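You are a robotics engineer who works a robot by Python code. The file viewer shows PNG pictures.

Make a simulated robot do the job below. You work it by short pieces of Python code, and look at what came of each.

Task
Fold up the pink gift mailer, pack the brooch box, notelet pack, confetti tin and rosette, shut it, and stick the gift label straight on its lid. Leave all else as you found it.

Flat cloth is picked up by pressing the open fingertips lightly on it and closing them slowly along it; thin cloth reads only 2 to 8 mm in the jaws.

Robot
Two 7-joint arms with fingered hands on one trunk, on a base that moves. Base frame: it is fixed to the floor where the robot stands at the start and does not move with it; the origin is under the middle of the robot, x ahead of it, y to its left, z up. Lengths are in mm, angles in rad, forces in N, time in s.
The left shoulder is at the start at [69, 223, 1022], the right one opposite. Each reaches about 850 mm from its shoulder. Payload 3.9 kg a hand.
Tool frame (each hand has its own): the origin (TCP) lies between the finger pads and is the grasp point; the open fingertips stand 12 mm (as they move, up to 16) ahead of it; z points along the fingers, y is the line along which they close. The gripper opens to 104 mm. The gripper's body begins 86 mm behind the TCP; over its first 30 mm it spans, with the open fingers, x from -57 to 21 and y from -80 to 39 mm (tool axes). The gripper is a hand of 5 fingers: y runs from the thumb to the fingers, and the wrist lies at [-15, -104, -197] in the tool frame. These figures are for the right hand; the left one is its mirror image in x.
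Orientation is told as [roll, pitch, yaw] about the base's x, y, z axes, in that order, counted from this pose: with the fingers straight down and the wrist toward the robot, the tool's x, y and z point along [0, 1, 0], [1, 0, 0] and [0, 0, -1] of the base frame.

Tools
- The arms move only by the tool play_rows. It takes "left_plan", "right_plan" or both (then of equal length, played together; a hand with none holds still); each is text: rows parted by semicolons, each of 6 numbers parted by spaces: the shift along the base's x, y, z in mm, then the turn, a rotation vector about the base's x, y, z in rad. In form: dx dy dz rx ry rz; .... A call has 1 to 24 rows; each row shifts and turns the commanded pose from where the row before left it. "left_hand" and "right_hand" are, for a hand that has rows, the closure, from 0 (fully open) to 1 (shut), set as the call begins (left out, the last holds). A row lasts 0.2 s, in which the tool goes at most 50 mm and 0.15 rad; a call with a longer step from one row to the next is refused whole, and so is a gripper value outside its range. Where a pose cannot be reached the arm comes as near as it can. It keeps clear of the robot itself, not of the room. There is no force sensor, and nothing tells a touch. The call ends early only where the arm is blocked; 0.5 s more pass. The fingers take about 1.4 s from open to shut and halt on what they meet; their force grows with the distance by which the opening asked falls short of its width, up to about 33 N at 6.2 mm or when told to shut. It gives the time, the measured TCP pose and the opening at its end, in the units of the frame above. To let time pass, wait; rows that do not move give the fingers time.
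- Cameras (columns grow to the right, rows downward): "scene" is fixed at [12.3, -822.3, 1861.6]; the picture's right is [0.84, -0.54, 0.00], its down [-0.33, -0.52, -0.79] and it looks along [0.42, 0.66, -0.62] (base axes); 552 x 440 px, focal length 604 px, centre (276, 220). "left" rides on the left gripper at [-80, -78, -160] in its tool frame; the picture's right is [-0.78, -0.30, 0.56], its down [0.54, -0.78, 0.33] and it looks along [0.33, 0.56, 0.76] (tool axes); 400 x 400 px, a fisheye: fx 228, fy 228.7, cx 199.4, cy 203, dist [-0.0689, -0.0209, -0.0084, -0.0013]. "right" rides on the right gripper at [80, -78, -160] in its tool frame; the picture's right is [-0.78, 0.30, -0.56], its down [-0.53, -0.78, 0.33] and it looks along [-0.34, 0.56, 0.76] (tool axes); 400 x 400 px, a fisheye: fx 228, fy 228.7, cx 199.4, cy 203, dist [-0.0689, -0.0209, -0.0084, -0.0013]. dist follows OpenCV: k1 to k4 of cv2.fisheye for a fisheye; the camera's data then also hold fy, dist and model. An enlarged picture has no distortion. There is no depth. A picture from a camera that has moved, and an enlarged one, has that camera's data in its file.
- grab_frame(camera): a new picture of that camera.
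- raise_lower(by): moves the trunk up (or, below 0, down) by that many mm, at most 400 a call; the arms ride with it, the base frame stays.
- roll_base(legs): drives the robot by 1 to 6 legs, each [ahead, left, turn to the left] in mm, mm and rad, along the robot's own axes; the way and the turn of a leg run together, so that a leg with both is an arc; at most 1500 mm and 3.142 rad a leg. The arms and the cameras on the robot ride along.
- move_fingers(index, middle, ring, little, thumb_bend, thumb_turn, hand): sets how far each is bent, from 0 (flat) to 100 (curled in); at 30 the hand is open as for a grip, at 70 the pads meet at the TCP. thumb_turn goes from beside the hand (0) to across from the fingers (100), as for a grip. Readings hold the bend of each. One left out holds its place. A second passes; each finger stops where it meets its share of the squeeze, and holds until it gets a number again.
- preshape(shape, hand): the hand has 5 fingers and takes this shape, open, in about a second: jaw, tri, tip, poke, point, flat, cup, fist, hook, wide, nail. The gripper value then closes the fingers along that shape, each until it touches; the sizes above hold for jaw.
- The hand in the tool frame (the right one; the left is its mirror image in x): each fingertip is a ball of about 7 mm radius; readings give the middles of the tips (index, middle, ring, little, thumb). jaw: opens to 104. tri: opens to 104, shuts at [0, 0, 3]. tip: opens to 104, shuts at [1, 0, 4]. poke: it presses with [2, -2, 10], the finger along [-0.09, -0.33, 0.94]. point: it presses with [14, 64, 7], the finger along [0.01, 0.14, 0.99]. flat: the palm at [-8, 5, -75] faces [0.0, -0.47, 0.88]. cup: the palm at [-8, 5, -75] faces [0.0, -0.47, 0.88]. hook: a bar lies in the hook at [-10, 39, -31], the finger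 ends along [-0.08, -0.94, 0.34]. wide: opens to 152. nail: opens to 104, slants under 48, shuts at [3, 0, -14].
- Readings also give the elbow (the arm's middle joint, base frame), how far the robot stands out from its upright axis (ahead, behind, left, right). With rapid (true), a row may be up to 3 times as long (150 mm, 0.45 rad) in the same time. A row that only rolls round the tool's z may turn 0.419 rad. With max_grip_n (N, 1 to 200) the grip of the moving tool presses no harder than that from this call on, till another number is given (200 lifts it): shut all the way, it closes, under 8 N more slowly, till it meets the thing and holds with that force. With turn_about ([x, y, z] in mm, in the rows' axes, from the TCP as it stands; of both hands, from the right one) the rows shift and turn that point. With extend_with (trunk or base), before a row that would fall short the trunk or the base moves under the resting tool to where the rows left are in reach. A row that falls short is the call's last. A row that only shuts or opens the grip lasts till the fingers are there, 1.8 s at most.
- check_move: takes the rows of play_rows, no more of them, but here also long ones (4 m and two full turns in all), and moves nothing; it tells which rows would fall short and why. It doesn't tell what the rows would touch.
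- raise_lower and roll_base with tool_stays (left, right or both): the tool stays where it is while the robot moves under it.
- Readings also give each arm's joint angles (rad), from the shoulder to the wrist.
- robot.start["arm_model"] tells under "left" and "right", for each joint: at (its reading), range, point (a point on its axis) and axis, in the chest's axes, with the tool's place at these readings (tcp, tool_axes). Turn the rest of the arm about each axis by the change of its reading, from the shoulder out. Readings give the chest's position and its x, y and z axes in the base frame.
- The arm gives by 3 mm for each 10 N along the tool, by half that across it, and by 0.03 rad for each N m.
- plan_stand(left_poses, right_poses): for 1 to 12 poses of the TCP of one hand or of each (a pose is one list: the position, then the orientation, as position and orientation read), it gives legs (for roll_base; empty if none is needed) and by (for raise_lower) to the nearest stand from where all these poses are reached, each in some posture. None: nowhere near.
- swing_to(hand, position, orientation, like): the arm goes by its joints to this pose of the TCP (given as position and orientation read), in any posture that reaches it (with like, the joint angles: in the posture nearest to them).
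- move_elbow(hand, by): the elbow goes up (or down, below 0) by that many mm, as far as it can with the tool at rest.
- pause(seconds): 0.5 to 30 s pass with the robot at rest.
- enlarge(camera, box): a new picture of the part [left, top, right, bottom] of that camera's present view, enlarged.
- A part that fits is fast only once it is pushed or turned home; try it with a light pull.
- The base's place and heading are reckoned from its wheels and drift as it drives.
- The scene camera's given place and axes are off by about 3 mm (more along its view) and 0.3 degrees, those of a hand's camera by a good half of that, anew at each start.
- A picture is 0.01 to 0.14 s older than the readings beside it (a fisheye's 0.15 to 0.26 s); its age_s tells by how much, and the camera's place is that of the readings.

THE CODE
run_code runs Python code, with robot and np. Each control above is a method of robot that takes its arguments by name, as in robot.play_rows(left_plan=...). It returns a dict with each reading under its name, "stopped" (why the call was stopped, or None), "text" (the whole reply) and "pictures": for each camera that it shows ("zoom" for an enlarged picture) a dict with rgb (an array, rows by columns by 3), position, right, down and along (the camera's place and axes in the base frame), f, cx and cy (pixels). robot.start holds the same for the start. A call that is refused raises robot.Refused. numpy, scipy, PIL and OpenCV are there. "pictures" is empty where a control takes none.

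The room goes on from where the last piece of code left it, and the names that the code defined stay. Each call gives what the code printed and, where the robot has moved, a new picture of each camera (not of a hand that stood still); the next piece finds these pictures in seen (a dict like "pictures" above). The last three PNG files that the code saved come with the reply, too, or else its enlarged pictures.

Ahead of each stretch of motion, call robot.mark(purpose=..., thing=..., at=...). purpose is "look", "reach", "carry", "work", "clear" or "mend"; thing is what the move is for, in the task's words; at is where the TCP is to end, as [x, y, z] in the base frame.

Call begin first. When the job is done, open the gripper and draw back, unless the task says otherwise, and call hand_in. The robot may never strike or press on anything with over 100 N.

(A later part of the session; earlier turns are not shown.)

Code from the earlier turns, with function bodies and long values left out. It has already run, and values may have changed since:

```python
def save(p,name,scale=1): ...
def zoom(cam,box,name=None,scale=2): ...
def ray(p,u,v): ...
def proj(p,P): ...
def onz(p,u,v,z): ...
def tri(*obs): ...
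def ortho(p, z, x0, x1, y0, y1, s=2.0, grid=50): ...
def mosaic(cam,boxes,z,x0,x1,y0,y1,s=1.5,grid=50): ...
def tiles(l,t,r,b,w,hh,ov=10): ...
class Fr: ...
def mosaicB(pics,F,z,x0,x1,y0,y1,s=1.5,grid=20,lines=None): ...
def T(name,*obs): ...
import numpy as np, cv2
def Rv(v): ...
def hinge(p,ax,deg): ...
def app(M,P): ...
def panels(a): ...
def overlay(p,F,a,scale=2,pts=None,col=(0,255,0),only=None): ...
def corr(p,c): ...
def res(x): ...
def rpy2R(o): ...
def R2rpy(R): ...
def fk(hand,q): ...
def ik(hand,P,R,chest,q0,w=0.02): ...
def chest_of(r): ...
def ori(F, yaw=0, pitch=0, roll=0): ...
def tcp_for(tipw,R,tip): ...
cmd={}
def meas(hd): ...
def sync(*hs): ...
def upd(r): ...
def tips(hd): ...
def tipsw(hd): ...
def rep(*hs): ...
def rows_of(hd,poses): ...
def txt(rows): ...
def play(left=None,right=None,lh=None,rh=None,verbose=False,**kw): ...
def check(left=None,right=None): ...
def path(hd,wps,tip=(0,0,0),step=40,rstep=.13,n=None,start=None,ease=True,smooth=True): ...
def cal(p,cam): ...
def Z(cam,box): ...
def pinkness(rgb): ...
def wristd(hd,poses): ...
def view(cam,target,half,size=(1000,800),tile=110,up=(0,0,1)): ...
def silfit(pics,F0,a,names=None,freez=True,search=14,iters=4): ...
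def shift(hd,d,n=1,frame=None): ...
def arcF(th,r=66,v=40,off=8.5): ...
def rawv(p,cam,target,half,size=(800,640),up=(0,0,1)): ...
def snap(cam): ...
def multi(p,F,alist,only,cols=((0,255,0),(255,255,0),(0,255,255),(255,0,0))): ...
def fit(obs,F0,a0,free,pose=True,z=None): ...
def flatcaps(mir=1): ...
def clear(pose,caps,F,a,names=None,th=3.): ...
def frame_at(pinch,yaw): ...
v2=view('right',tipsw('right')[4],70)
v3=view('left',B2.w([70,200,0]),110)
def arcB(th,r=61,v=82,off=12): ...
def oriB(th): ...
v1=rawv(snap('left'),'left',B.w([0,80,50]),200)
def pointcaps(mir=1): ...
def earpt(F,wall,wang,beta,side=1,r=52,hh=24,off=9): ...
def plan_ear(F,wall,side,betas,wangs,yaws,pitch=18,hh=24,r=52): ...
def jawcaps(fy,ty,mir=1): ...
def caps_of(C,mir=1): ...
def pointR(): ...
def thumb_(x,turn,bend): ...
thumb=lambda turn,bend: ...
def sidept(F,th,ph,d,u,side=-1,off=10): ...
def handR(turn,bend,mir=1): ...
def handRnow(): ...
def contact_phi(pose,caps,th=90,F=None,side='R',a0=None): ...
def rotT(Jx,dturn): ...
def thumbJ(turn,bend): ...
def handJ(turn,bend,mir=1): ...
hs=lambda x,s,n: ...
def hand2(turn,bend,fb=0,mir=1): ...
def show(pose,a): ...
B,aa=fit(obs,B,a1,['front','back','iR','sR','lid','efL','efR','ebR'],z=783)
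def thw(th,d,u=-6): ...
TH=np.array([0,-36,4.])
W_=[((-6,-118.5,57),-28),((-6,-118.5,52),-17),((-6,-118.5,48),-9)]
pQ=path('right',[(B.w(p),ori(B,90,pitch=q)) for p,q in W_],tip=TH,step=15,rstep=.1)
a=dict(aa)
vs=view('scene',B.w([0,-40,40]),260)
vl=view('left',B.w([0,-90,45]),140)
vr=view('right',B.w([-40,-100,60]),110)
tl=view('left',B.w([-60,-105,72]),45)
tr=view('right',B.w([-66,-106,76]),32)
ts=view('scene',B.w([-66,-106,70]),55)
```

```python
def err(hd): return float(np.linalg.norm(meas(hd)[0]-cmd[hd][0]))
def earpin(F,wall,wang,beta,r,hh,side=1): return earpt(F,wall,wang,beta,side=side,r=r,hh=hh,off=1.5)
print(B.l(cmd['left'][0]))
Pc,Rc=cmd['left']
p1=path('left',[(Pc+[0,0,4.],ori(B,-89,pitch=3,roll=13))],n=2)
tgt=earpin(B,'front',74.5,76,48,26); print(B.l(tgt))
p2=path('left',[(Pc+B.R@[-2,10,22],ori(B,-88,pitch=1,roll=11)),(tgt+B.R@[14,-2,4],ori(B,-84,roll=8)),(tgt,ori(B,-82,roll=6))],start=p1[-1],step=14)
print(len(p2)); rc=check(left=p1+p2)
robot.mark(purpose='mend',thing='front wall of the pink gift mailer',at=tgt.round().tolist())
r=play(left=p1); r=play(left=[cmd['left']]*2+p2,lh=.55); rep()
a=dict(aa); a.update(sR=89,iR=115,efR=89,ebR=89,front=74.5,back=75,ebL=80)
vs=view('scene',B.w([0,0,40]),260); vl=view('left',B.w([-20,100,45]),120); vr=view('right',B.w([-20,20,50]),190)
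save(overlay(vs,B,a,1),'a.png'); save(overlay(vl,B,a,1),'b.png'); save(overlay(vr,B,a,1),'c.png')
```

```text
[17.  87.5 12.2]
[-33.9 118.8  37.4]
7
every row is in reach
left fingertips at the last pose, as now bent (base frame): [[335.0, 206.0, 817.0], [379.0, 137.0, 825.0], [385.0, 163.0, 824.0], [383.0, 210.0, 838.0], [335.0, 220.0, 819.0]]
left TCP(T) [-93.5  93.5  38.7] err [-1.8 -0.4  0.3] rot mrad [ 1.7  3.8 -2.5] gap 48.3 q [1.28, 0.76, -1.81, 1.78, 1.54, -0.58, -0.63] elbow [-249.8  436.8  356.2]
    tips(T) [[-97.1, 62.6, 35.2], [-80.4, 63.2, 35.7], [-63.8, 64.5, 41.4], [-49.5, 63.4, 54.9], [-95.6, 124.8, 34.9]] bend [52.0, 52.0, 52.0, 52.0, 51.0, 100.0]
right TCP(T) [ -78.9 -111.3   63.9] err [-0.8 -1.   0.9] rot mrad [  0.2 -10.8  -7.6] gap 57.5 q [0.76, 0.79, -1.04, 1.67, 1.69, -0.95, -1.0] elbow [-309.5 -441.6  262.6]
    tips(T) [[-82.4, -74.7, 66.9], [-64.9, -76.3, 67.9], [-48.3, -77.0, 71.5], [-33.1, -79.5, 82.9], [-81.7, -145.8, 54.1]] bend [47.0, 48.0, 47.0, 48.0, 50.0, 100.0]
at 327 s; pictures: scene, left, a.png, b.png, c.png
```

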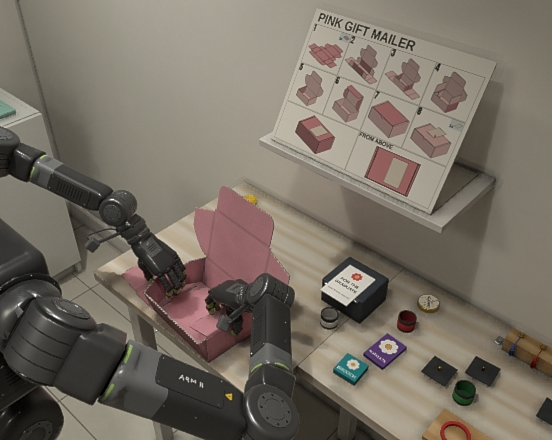

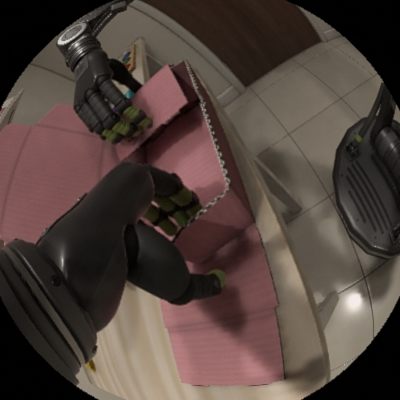

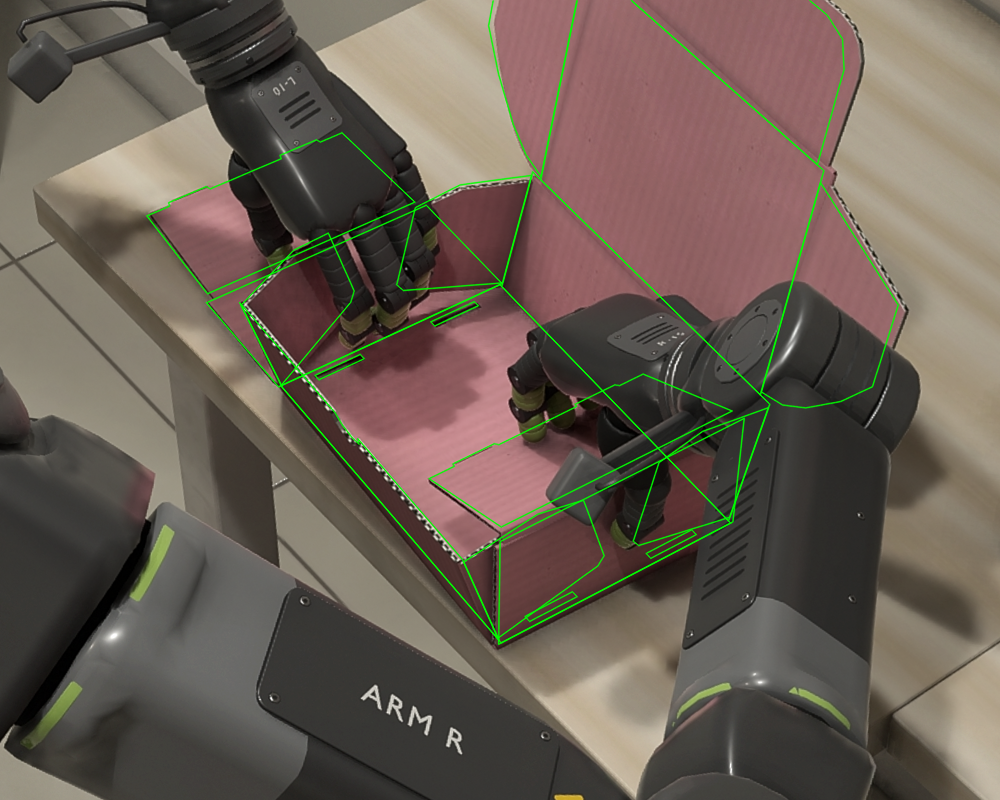

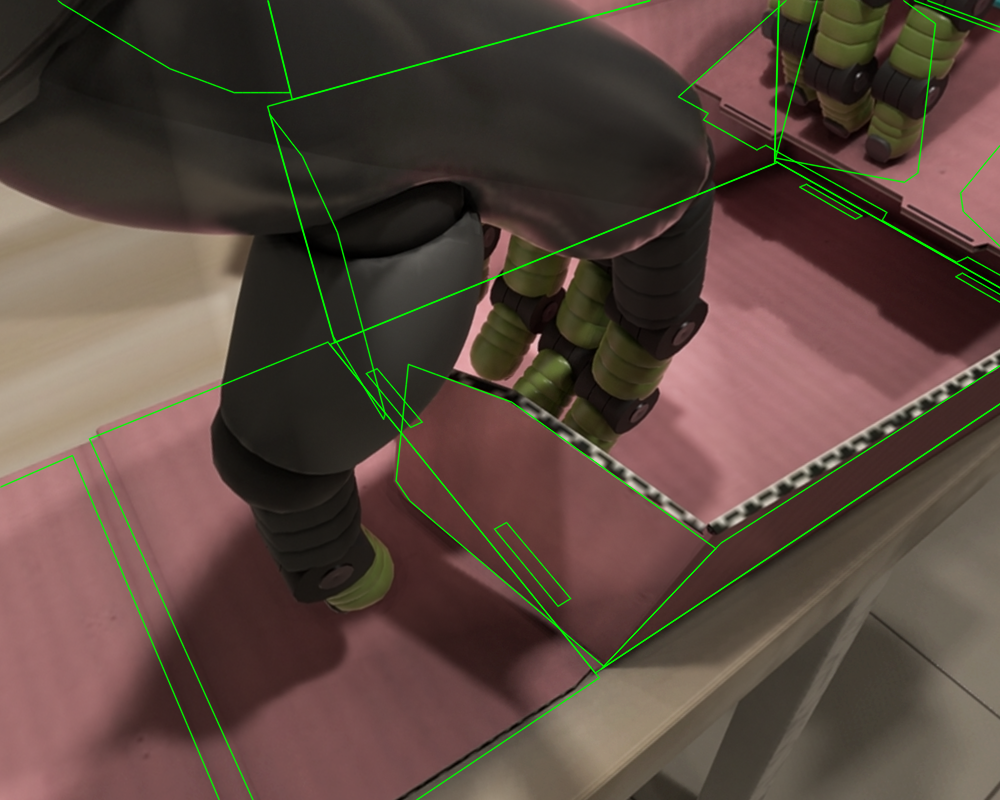

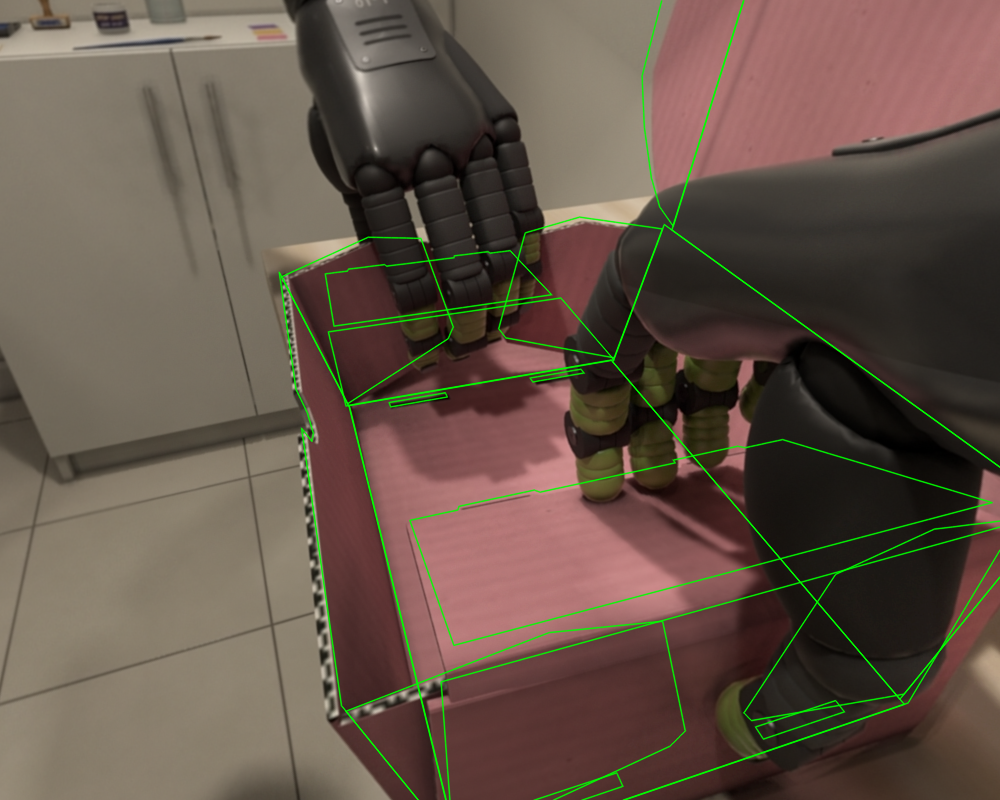

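```python
robot.mark(purpose='work',thing='front wall of the pink gift mailer',at=(tgt+B.R@[6,0,-12]).round().tolist())
r=play(left=[cmd['left']],lh=1.0,max_grip_n=200); rep('left')
r=play(left=shift('left',[6,0,-12],3,B)); rep()
a.update(front=88)
vs=view('scene',B.w([0,0,40]),260); vl=view('left',B.w([-20,-20,45]),200); vr=view('right',B.w([-20,-20,50]),170)
save(overlay(vs,B,a,1),'a.png'); save(overlay(vl,B,a,1),'b.png'); save(overlay(vr,B,a,1),'c.png')
```

```text
left TCP(T) [-93.5  93.9  39. ] err [-1.8 -0.   0.6] rot mrad [ 1.7  3.8 -2.5] gap 0.1 q [1.28, 0.76, -1.81, 1.78, 1.54, -0.58, -0.63] elbow [-249.4  439.3  356.2]
    tips(T) [[-98.4, 86.5, 33.4], [-81.6, 87.1, 36.2], [-66.2, 91.5, 42.4], [-52.2, 90.9, 55.6], [-94.4, 104.0, 35.8]] bend [67.0, 70.0, 71.0, 71.0, 68.0, 100.0]
left TCP(T) [-89.2  93.7  31. ] err [-3.4  0.3  4.6] rot mrad [-4.4  6.4 -2.5] gap 0.1 q [1.26, 0.75, -1.8, 1.74, 1.57, -0.57, -0.68] elbow [-247.5  433.6  350.9]
    tips(T) [[-93.2, 86.9, 26.3], [-74.7, 88.0, 28.5], [-61.0, 93.7, 32.7], [-50.9, 94.3, 48.1], [-89.5, 98.1, 29.1]] bend [70.0, 70.0, 71.0, 72.0, 71.0, 100.0]
right TCP(T) [ -78.  -109.1   63.3] err [0.1 1.3 0.3] rot mrad [  0.1 -12.8  -7.9] gap 53.3 q [0.76, 0.79, -1.04, 1.67, 1.69, -0.95, -1.0] elbow [-309.5 -441.6  262.6]
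    tips(T) [[-81.3, -76.4, 65.9], [-64.1, -75.9, 66.0], [-48.5, -83.8, 68.8], [-33.2, -85.3, 82.0], [-80.4, -143.6, 52.9]] bend [50.0, 49.0, 54.0, 54.0, 48.0, 100.0]
at 331 s; pictures: scene, right, left, a.png, b.png, c.png
```

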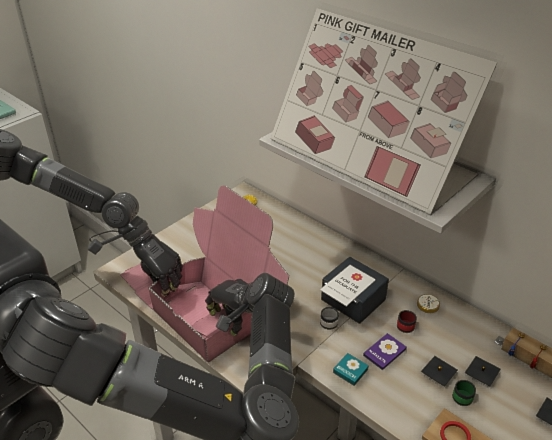

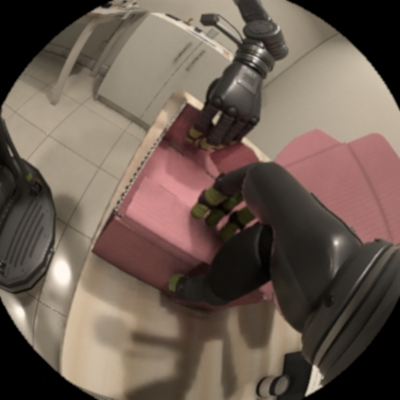

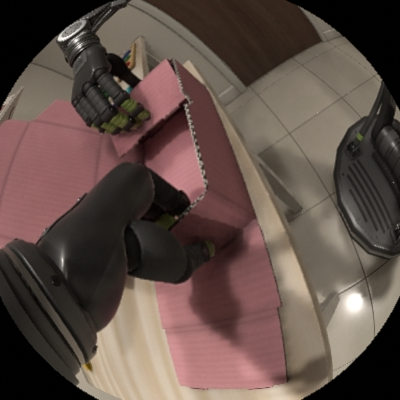

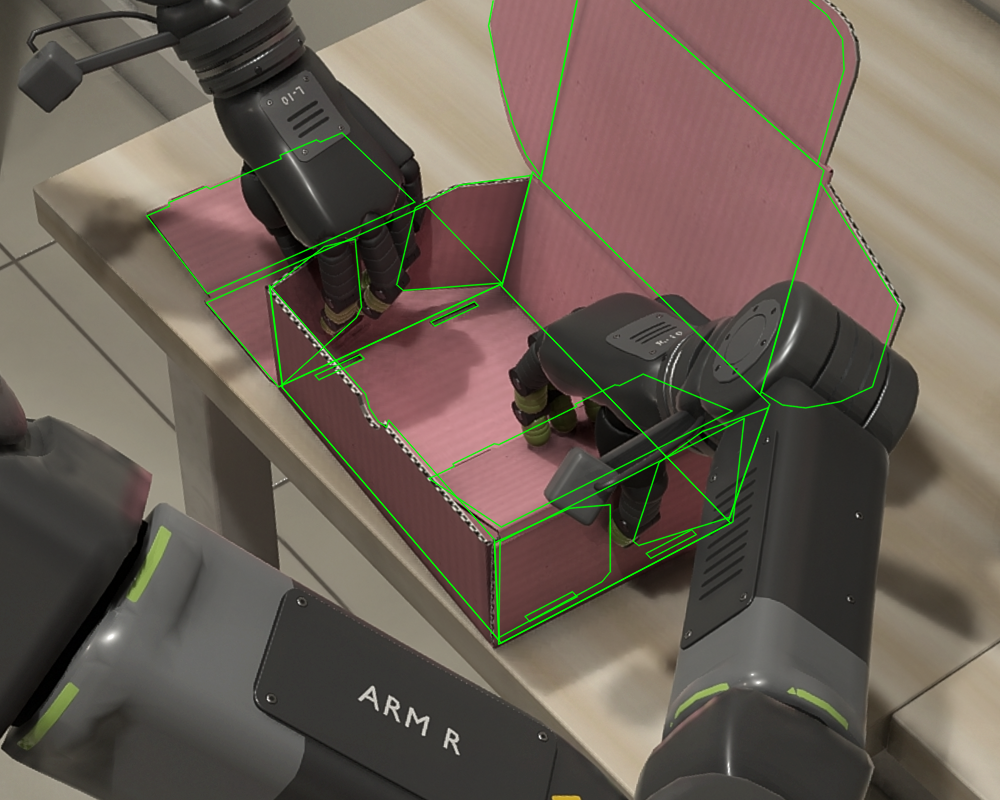

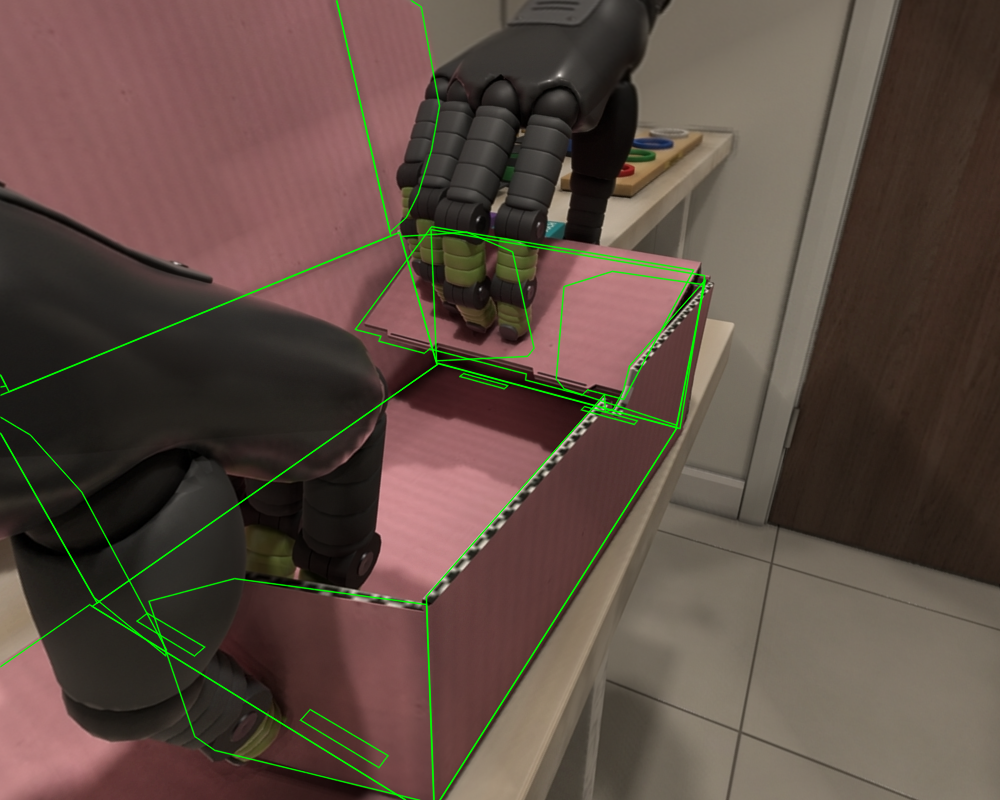

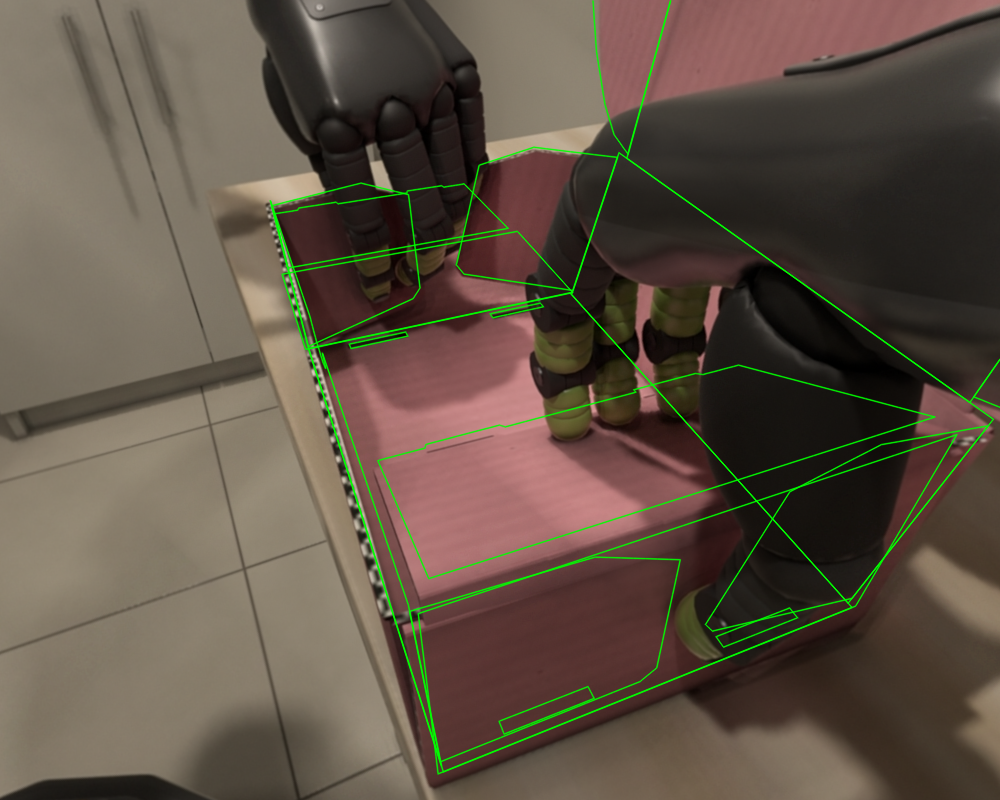

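```python
tgt=earpin(B,'back',76,81,55,22); print(B.l(tgt))
p2=path('left',[(tgt+B.R@[-22,2,0],ori(B,-90,roll=9)),(tgt,ori(B,-96,roll=12))],step=20)
robot.mark(purpose='reach',thing='back left ear of the pink gift mailer',at=tgt.round().tolist())
r=play(left=[cmd['left']]*2+p2,lh=.58); rep('left')
a.update(front=83)
vs=view('scene',B.w([0,0,40]),260); vl=view('left',B.w([20,90,40]),120); vr=view('right',B.w([-20,-20,50]),170)
save(overlay(vs,B,a,1),'a.png'); save(overlay(vl,B,a,1),'b.png'); save(overlay(vr,B,a,1),'c.png')
```

```text
[ 24.3 115.8  34.4]
left TCP(T) [-36.1  86.7  36. ] err [-2.2 -0.1  0.6] rot mrad [-0.5  8.7 -0.1] gap 43.2 q [1.24, 0.65, -1.69, 1.51, 1.84, -0.71, -1.21] elbow [-233.2  409.1  340.5]
    tips(T) [[-45.2, 59.3, 30.6], [-30.3, 56.3, 34.5], [-14.3, 53.7, 40.9], [-2.4, 49.6, 56.4], [-30.5, 116.5, 32.3]] bend [53.0, 53.0, 53.0, 53.0, 54.0, 100.0]
at 334 s; pictures: scene, left, a.png, b.png, c.png
```

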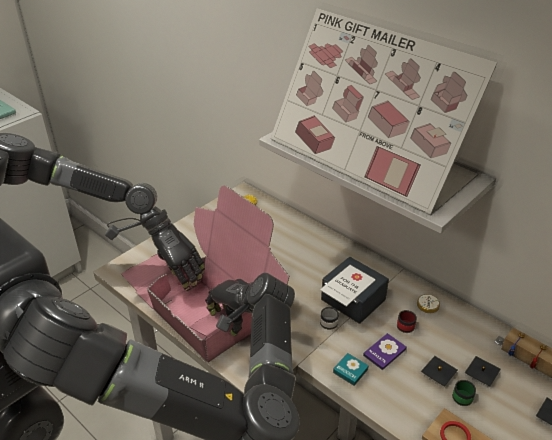

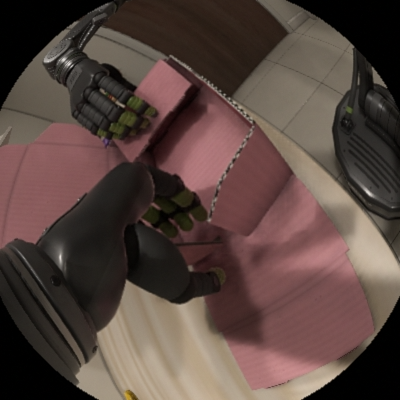

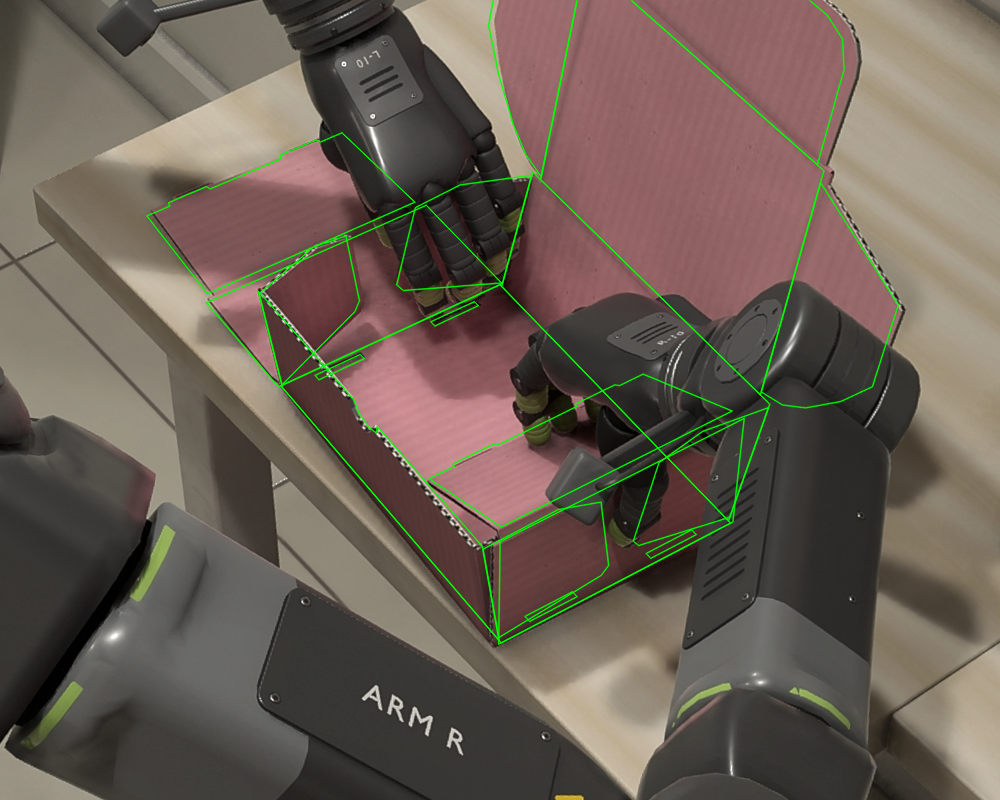

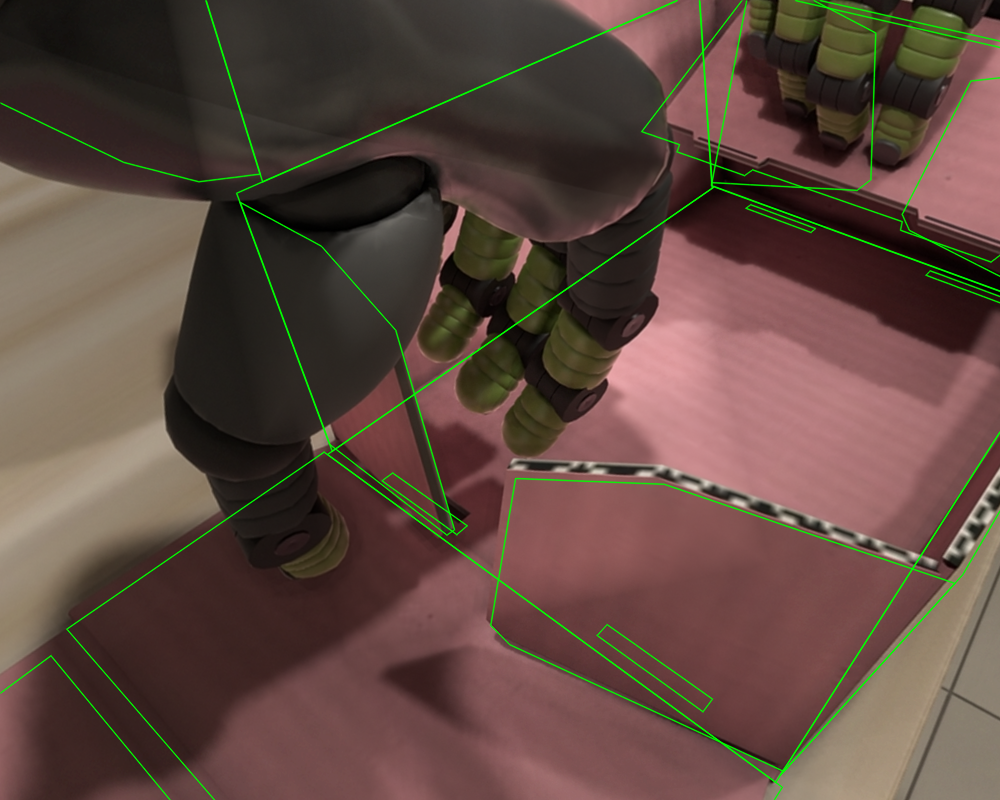

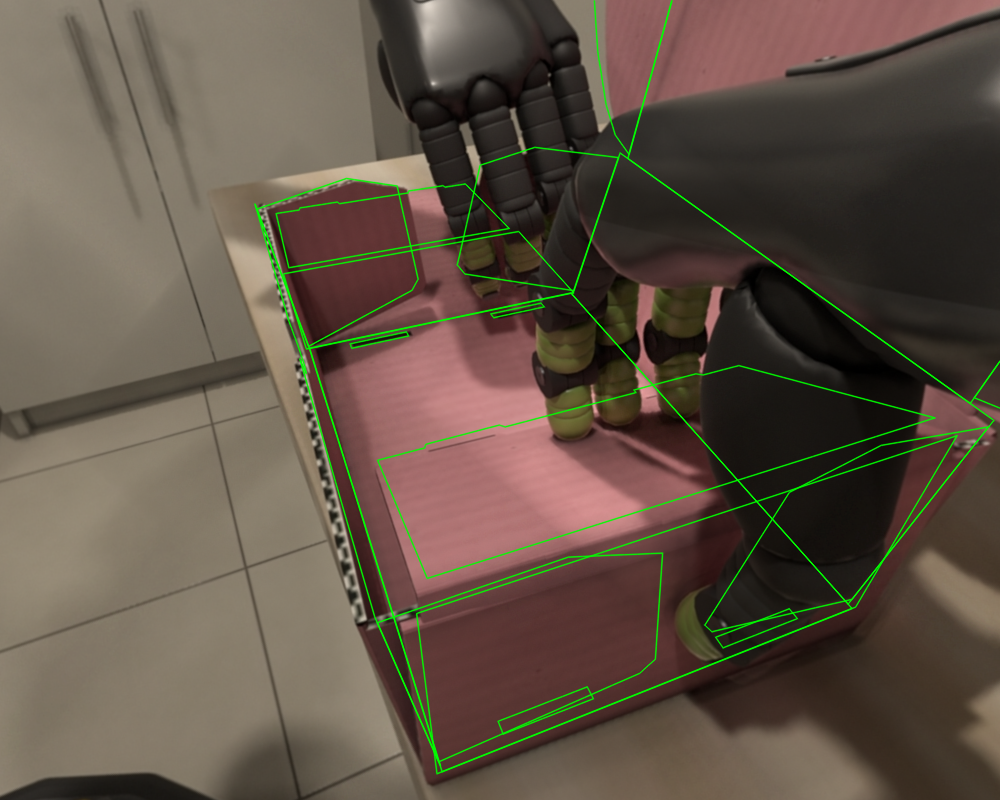

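```python
robot.mark(purpose='work',thing='back wall of the pink gift mailer',at=(tgt+B.R@[-6,0,-12]).round().tolist())
r=play(left=[cmd['left']],lh=1.0)
r=play(left=shift('left',[-6,0,-12],3,B)); rep()
robot.mark(purpose='work',thing='right inner side wall of the pink gift mailer',at=B.w([-6,-86,52]).round().tolist())
r=play(right=path('right',[(B.w([-6,-85,54]),ori(B,90,pitch=-7))],n=3)); rep('right'); print(B.l(tipsw('right')).round())
a.update(front=83,back=88,iR=125)
vs=view('scene',B.w([0,0,40]),260); vl=view('left',B.w([0,-70,45]),150); vr=view('right',B.w([-40,-100,60]),110)
save(overlay(vs,B,a,1),'a.png'); save(overlay(vl,B,a,1),'b.png'); save(vr,'c.png')
```

```text
left TCP(T) [-41.   86.4  27.2] err [-1.2 -0.9  3.8] rot mrad [-0.6 -3.5 -7.1] gap 0.4 q [1.22, 0.66, -1.69, 1.52, 1.82, -0.69, -1.22] elbow [-232.3  410.8  331.1]
    tips(T) [[-46.6, 83.3, 22.7], [-31.4, 80.8, 27.5], [-15.0, 78.1, 33.9], [-2.9, 75.3, 48.7], [-40.0, 93.3, 25.4]] bend [71.0, 71.0, 71.0, 72.0, 68.0, 100.0]
right TCP(T) [ -76.7 -110.6   63.2] err [ 1.4 -0.2  0.2] rot mrad [  2.2 -11.   -7.6] gap 59.3 q [0.76, 0.79, -1.04, 1.67, 1.69, -0.95, -1.0] elbow [-309.5 -441.6  262.6]
    tips(T) [[-80.3, -74.7, 67.7], [-62.9, -75.6, 66.5], [-45.7, -76.6, 70.5], [-32.6, -78.1, 83.0], [-79.4, -146.2, 53.4]] bend [48.0, 47.0, 47.0, 47.0, 46.0, 100.0]
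right TCP(T) [ -76.6 -110.3   57.5] err [1.6 1.1 2.5] rot mrad [ -2.  -10.8  -4.8] gap 60.0 q [0.8, 0.77, -1.08, 1.67, 1.61, -0.97, -0.92] elbow [-302.4 -438.2  265.7]
    tips(T) [[-79.6, -74.0, 57.3], [-62.8, -75.1, 58.1], [-45.5, -75.9, 62.1], [-32.4, -76.3, 74.6], [-79.2, -146.6, 50.4]] bend [47.0, 48.0, 47.0, 47.0, 46.0, 100.0]
[[ -10.  -48.   56.]
 [   7.  -48.   57.]
 [  24.  -47.   61.]
 [  37.  -47.   74.]
 [  -5. -120.   49.]]
at 339 s; pictures: scene, right, left, a.png, b.png, c.png
```

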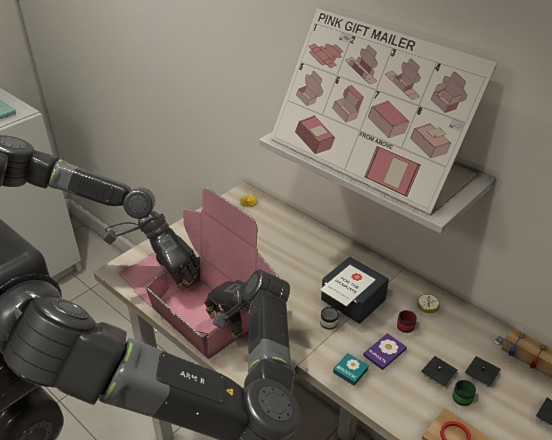

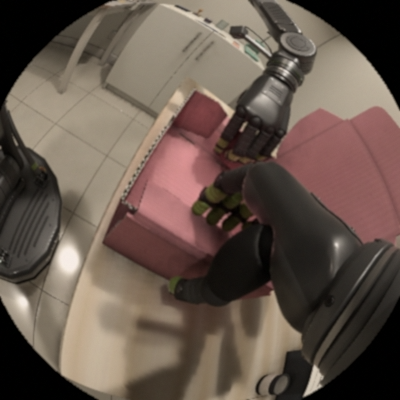

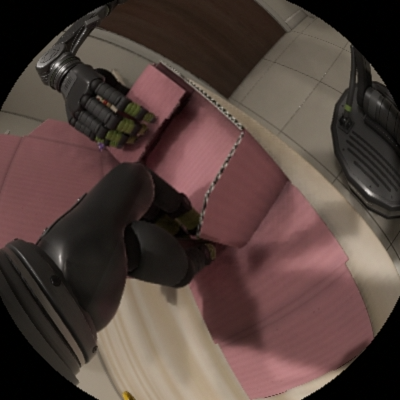

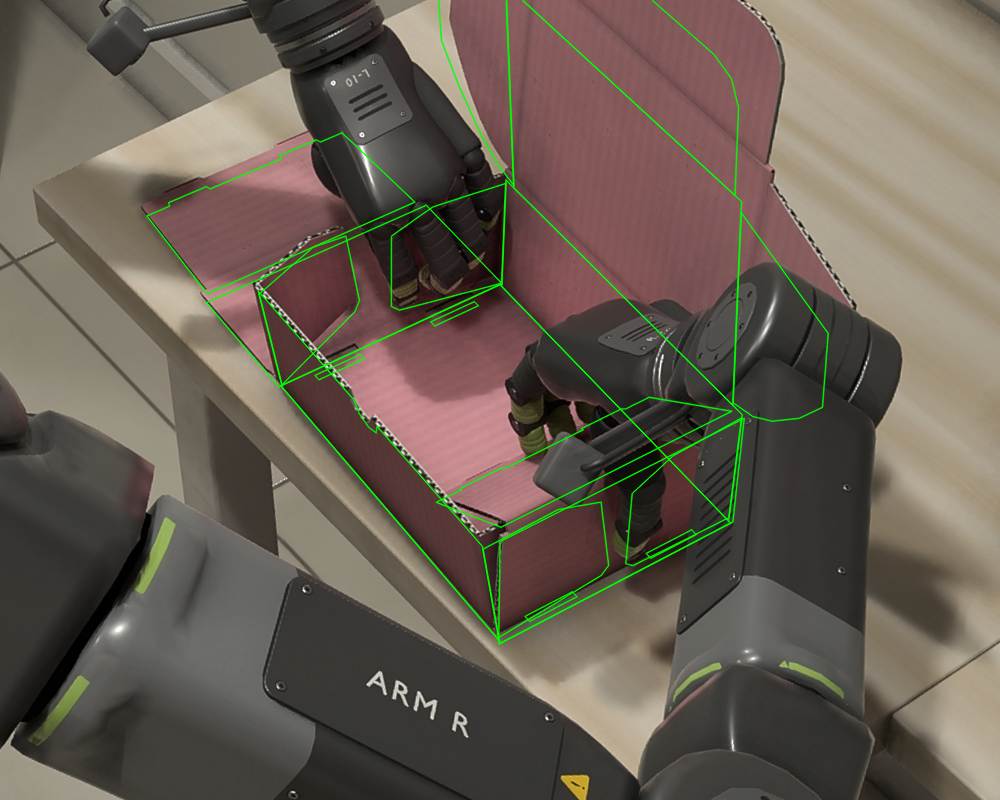

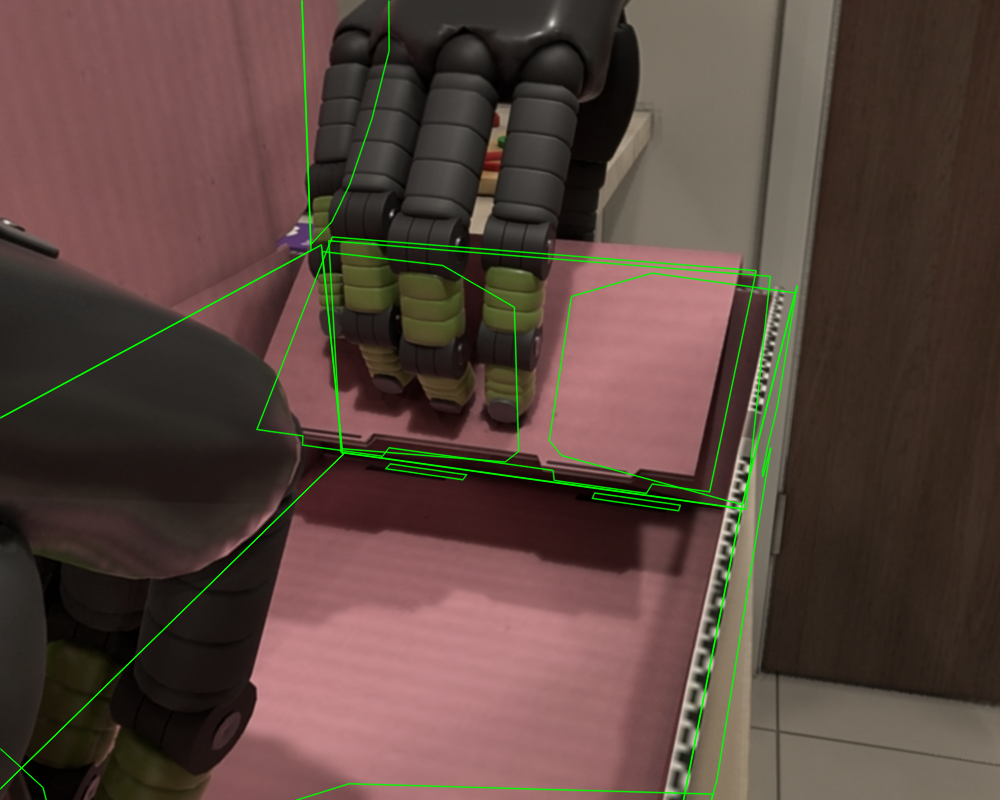

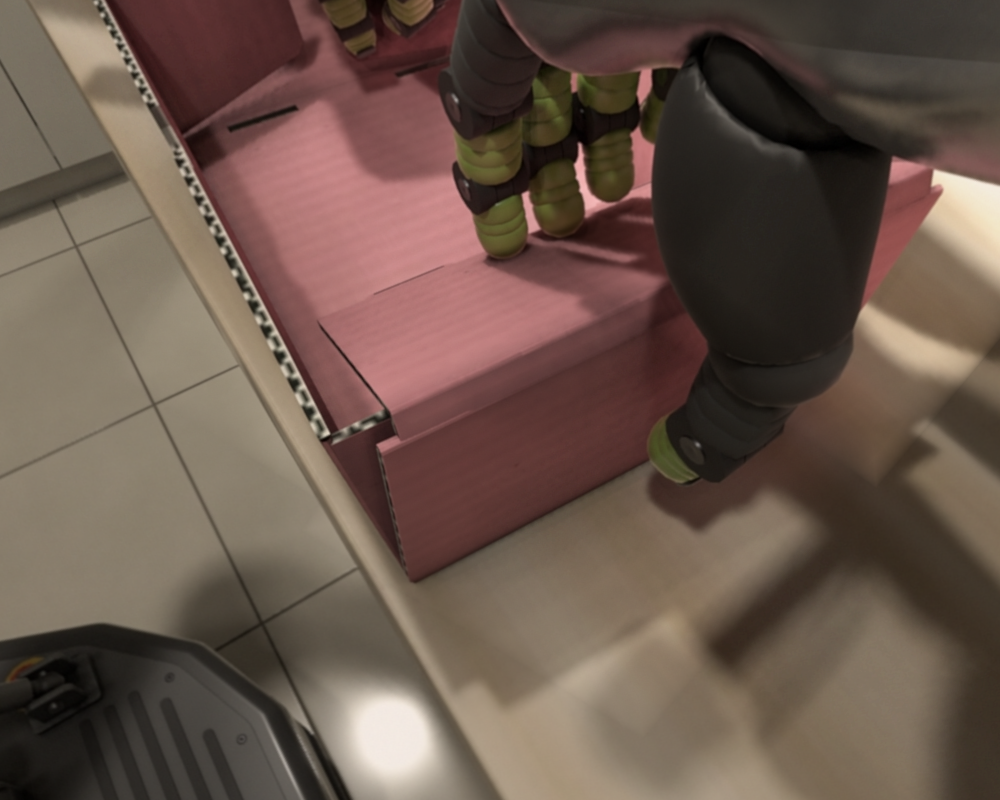

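```python
import inspect
rep('left','right')
print(a)
```

```text
left TCP(T) [-42.4  87.   26.5] err [-2.6 -0.2  3.1] rot mrad [-0.3 -1.5 -7.1] gap 0.1 q [1.22, 0.66, -1.69, 1.52, 1.82, -0.69, -1.22] elbow [-232.3  410.8  331.1]
    tips(T) [[-47.9, 84.1, 22.6], [-29.4, 81.2, 27.5], [-16.3, 78.8, 33.1], [-4.3, 76.0, 47.9], [-41.1, 93.9, 24.6]] bend [71.0, 71.0, 71.0, 72.0, 68.0, 100.0]
right TCP(T) [ -76.6 -110.3   57.5] err [1.6 1.1 2.5] rot mrad [ -2.  -10.8  -4.8] gap 60.0 q [0.8, 0.77, -1.08, 1.67, 1.61, -0.97, -0.92] elbow [-302.4 -438.2  265.7]
    tips(T) [[-79.6, -74.0, 57.3], [-62.8, -75.1, 58.1], [-45.5, -75.9, 62.1], [-32.4, -76.3, 74.6], [-79.2, -146.6, 50.4]] bend [47.0, 48.0, 47.0, 47.0, 46.0, 100.0]
{'front': 83, 'back': 88, 'ebL': 80, 'efL': np.float64(72.18064432664886), 'lid': np.float64(4.260047081315916), 'efR': 89, 'ebR': 89, 'sR': 89, 'iR': 125}
at 339 s; pictures: none, as the robot has not moved
```

```python
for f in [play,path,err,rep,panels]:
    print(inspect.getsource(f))
v1=view('scene',B.w([0,-70,40]),130); save(v1['rgb'],'a.png')
v2=view('left',B.w([0,-70,35]),110); save(v2['rgb'],'b.png')
v3=view('right',B.w([0,-70,35]),110); save(v3['rgb'],'c.png')
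```

```text
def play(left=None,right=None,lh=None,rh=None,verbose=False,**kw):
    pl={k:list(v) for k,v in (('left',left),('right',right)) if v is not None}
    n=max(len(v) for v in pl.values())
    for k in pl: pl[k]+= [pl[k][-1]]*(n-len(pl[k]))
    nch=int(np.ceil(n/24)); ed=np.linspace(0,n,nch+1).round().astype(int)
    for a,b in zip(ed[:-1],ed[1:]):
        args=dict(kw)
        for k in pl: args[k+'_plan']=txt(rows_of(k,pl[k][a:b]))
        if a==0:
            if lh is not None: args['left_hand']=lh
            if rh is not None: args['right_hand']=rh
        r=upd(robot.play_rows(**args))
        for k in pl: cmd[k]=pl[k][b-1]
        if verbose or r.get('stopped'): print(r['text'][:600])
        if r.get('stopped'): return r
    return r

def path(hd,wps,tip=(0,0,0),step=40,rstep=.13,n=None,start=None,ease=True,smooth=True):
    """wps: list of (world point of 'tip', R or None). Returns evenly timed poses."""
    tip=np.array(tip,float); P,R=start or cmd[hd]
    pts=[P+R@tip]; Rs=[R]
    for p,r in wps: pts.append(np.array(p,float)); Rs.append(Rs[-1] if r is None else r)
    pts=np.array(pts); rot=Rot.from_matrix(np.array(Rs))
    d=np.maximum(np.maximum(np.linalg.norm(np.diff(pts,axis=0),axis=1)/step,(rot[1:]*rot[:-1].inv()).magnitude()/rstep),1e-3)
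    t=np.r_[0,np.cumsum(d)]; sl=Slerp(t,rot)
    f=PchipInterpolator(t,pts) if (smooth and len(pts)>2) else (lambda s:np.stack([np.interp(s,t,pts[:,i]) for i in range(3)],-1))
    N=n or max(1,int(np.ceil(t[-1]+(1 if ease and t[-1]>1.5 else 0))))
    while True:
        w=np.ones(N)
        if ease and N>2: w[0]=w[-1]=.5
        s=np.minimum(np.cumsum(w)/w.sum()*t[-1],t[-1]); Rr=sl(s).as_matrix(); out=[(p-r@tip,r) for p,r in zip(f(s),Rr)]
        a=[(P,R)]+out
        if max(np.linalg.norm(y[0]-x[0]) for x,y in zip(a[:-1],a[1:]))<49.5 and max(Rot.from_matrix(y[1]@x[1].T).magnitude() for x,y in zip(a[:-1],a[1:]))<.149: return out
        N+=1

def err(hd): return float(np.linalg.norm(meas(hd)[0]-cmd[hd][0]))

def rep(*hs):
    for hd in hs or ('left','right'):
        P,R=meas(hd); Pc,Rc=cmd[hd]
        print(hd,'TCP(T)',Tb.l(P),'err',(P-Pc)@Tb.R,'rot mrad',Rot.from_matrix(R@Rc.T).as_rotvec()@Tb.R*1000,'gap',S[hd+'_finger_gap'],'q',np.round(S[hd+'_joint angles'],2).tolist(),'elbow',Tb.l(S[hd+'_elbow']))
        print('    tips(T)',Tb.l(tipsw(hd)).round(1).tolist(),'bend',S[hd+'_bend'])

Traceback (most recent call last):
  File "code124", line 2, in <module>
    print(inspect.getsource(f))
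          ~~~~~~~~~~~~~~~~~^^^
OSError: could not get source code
at 339 s; pictures: none, as the robot has not moved
```

```python
v1=view('scene',B.w([0,-70,40]),130); save(v1['rgb'],'a.png')
v2=view('left',B.w([0,-70,35]),110); save(v2['rgb'],'b.png')
v3=view('right',B.w([0,-70,35]),110); save(v3['rgb'],'c.png')
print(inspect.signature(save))
pn=panels(a)
for k,v in pn.items(): print(k,np.round(v,1).tolist())
```

```text
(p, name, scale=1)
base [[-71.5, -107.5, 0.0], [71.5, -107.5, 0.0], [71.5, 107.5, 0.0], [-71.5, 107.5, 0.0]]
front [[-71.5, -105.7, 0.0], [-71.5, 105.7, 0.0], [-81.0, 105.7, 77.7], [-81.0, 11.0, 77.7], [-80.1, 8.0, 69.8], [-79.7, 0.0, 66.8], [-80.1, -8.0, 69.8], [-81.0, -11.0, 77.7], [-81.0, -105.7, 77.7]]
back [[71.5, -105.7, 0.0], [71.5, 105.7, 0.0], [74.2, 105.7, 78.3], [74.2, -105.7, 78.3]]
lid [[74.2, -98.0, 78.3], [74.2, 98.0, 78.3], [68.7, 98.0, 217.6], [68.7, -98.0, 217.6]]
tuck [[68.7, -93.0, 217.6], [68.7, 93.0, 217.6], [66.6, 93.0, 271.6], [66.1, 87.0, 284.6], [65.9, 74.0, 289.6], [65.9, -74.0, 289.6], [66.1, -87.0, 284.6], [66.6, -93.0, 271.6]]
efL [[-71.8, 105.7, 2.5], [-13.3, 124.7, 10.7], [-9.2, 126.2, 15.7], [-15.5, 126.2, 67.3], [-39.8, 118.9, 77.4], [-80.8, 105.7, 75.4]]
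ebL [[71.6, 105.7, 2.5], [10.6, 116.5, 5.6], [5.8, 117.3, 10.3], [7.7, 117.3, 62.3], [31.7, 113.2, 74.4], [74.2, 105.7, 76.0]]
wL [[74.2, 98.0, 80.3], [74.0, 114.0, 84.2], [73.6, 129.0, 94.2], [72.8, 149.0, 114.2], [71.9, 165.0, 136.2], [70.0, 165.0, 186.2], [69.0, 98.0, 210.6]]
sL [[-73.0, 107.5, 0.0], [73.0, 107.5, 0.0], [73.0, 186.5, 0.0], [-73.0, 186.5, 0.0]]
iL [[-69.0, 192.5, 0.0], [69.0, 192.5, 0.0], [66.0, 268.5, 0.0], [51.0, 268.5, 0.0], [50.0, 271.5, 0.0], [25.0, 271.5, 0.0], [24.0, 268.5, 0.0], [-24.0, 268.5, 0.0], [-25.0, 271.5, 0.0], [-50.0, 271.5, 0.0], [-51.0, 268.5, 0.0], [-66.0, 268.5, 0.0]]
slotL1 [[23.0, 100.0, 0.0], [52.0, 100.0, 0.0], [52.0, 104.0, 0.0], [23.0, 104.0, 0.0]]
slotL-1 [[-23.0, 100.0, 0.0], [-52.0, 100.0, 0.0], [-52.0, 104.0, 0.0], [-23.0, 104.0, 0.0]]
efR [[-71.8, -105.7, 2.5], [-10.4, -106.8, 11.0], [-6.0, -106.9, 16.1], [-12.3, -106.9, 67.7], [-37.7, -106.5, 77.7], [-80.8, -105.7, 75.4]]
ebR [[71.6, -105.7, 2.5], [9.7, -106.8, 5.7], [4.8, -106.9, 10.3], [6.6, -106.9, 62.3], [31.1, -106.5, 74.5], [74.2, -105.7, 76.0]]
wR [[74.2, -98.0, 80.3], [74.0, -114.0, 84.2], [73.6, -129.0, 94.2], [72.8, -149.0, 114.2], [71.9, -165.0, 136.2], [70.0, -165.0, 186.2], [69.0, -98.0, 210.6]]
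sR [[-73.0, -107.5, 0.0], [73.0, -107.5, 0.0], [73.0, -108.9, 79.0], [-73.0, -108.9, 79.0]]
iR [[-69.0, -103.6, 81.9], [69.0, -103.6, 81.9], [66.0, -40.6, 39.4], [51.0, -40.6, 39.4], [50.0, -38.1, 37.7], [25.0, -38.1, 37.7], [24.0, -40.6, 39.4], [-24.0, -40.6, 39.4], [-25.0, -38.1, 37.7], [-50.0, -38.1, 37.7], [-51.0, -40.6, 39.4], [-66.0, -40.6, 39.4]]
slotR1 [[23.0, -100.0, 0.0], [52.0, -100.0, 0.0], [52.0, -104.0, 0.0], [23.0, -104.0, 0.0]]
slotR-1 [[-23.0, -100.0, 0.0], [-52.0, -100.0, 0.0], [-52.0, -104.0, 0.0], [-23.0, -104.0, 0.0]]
at 339 s; pictures: a.png, b.png, c.png
```

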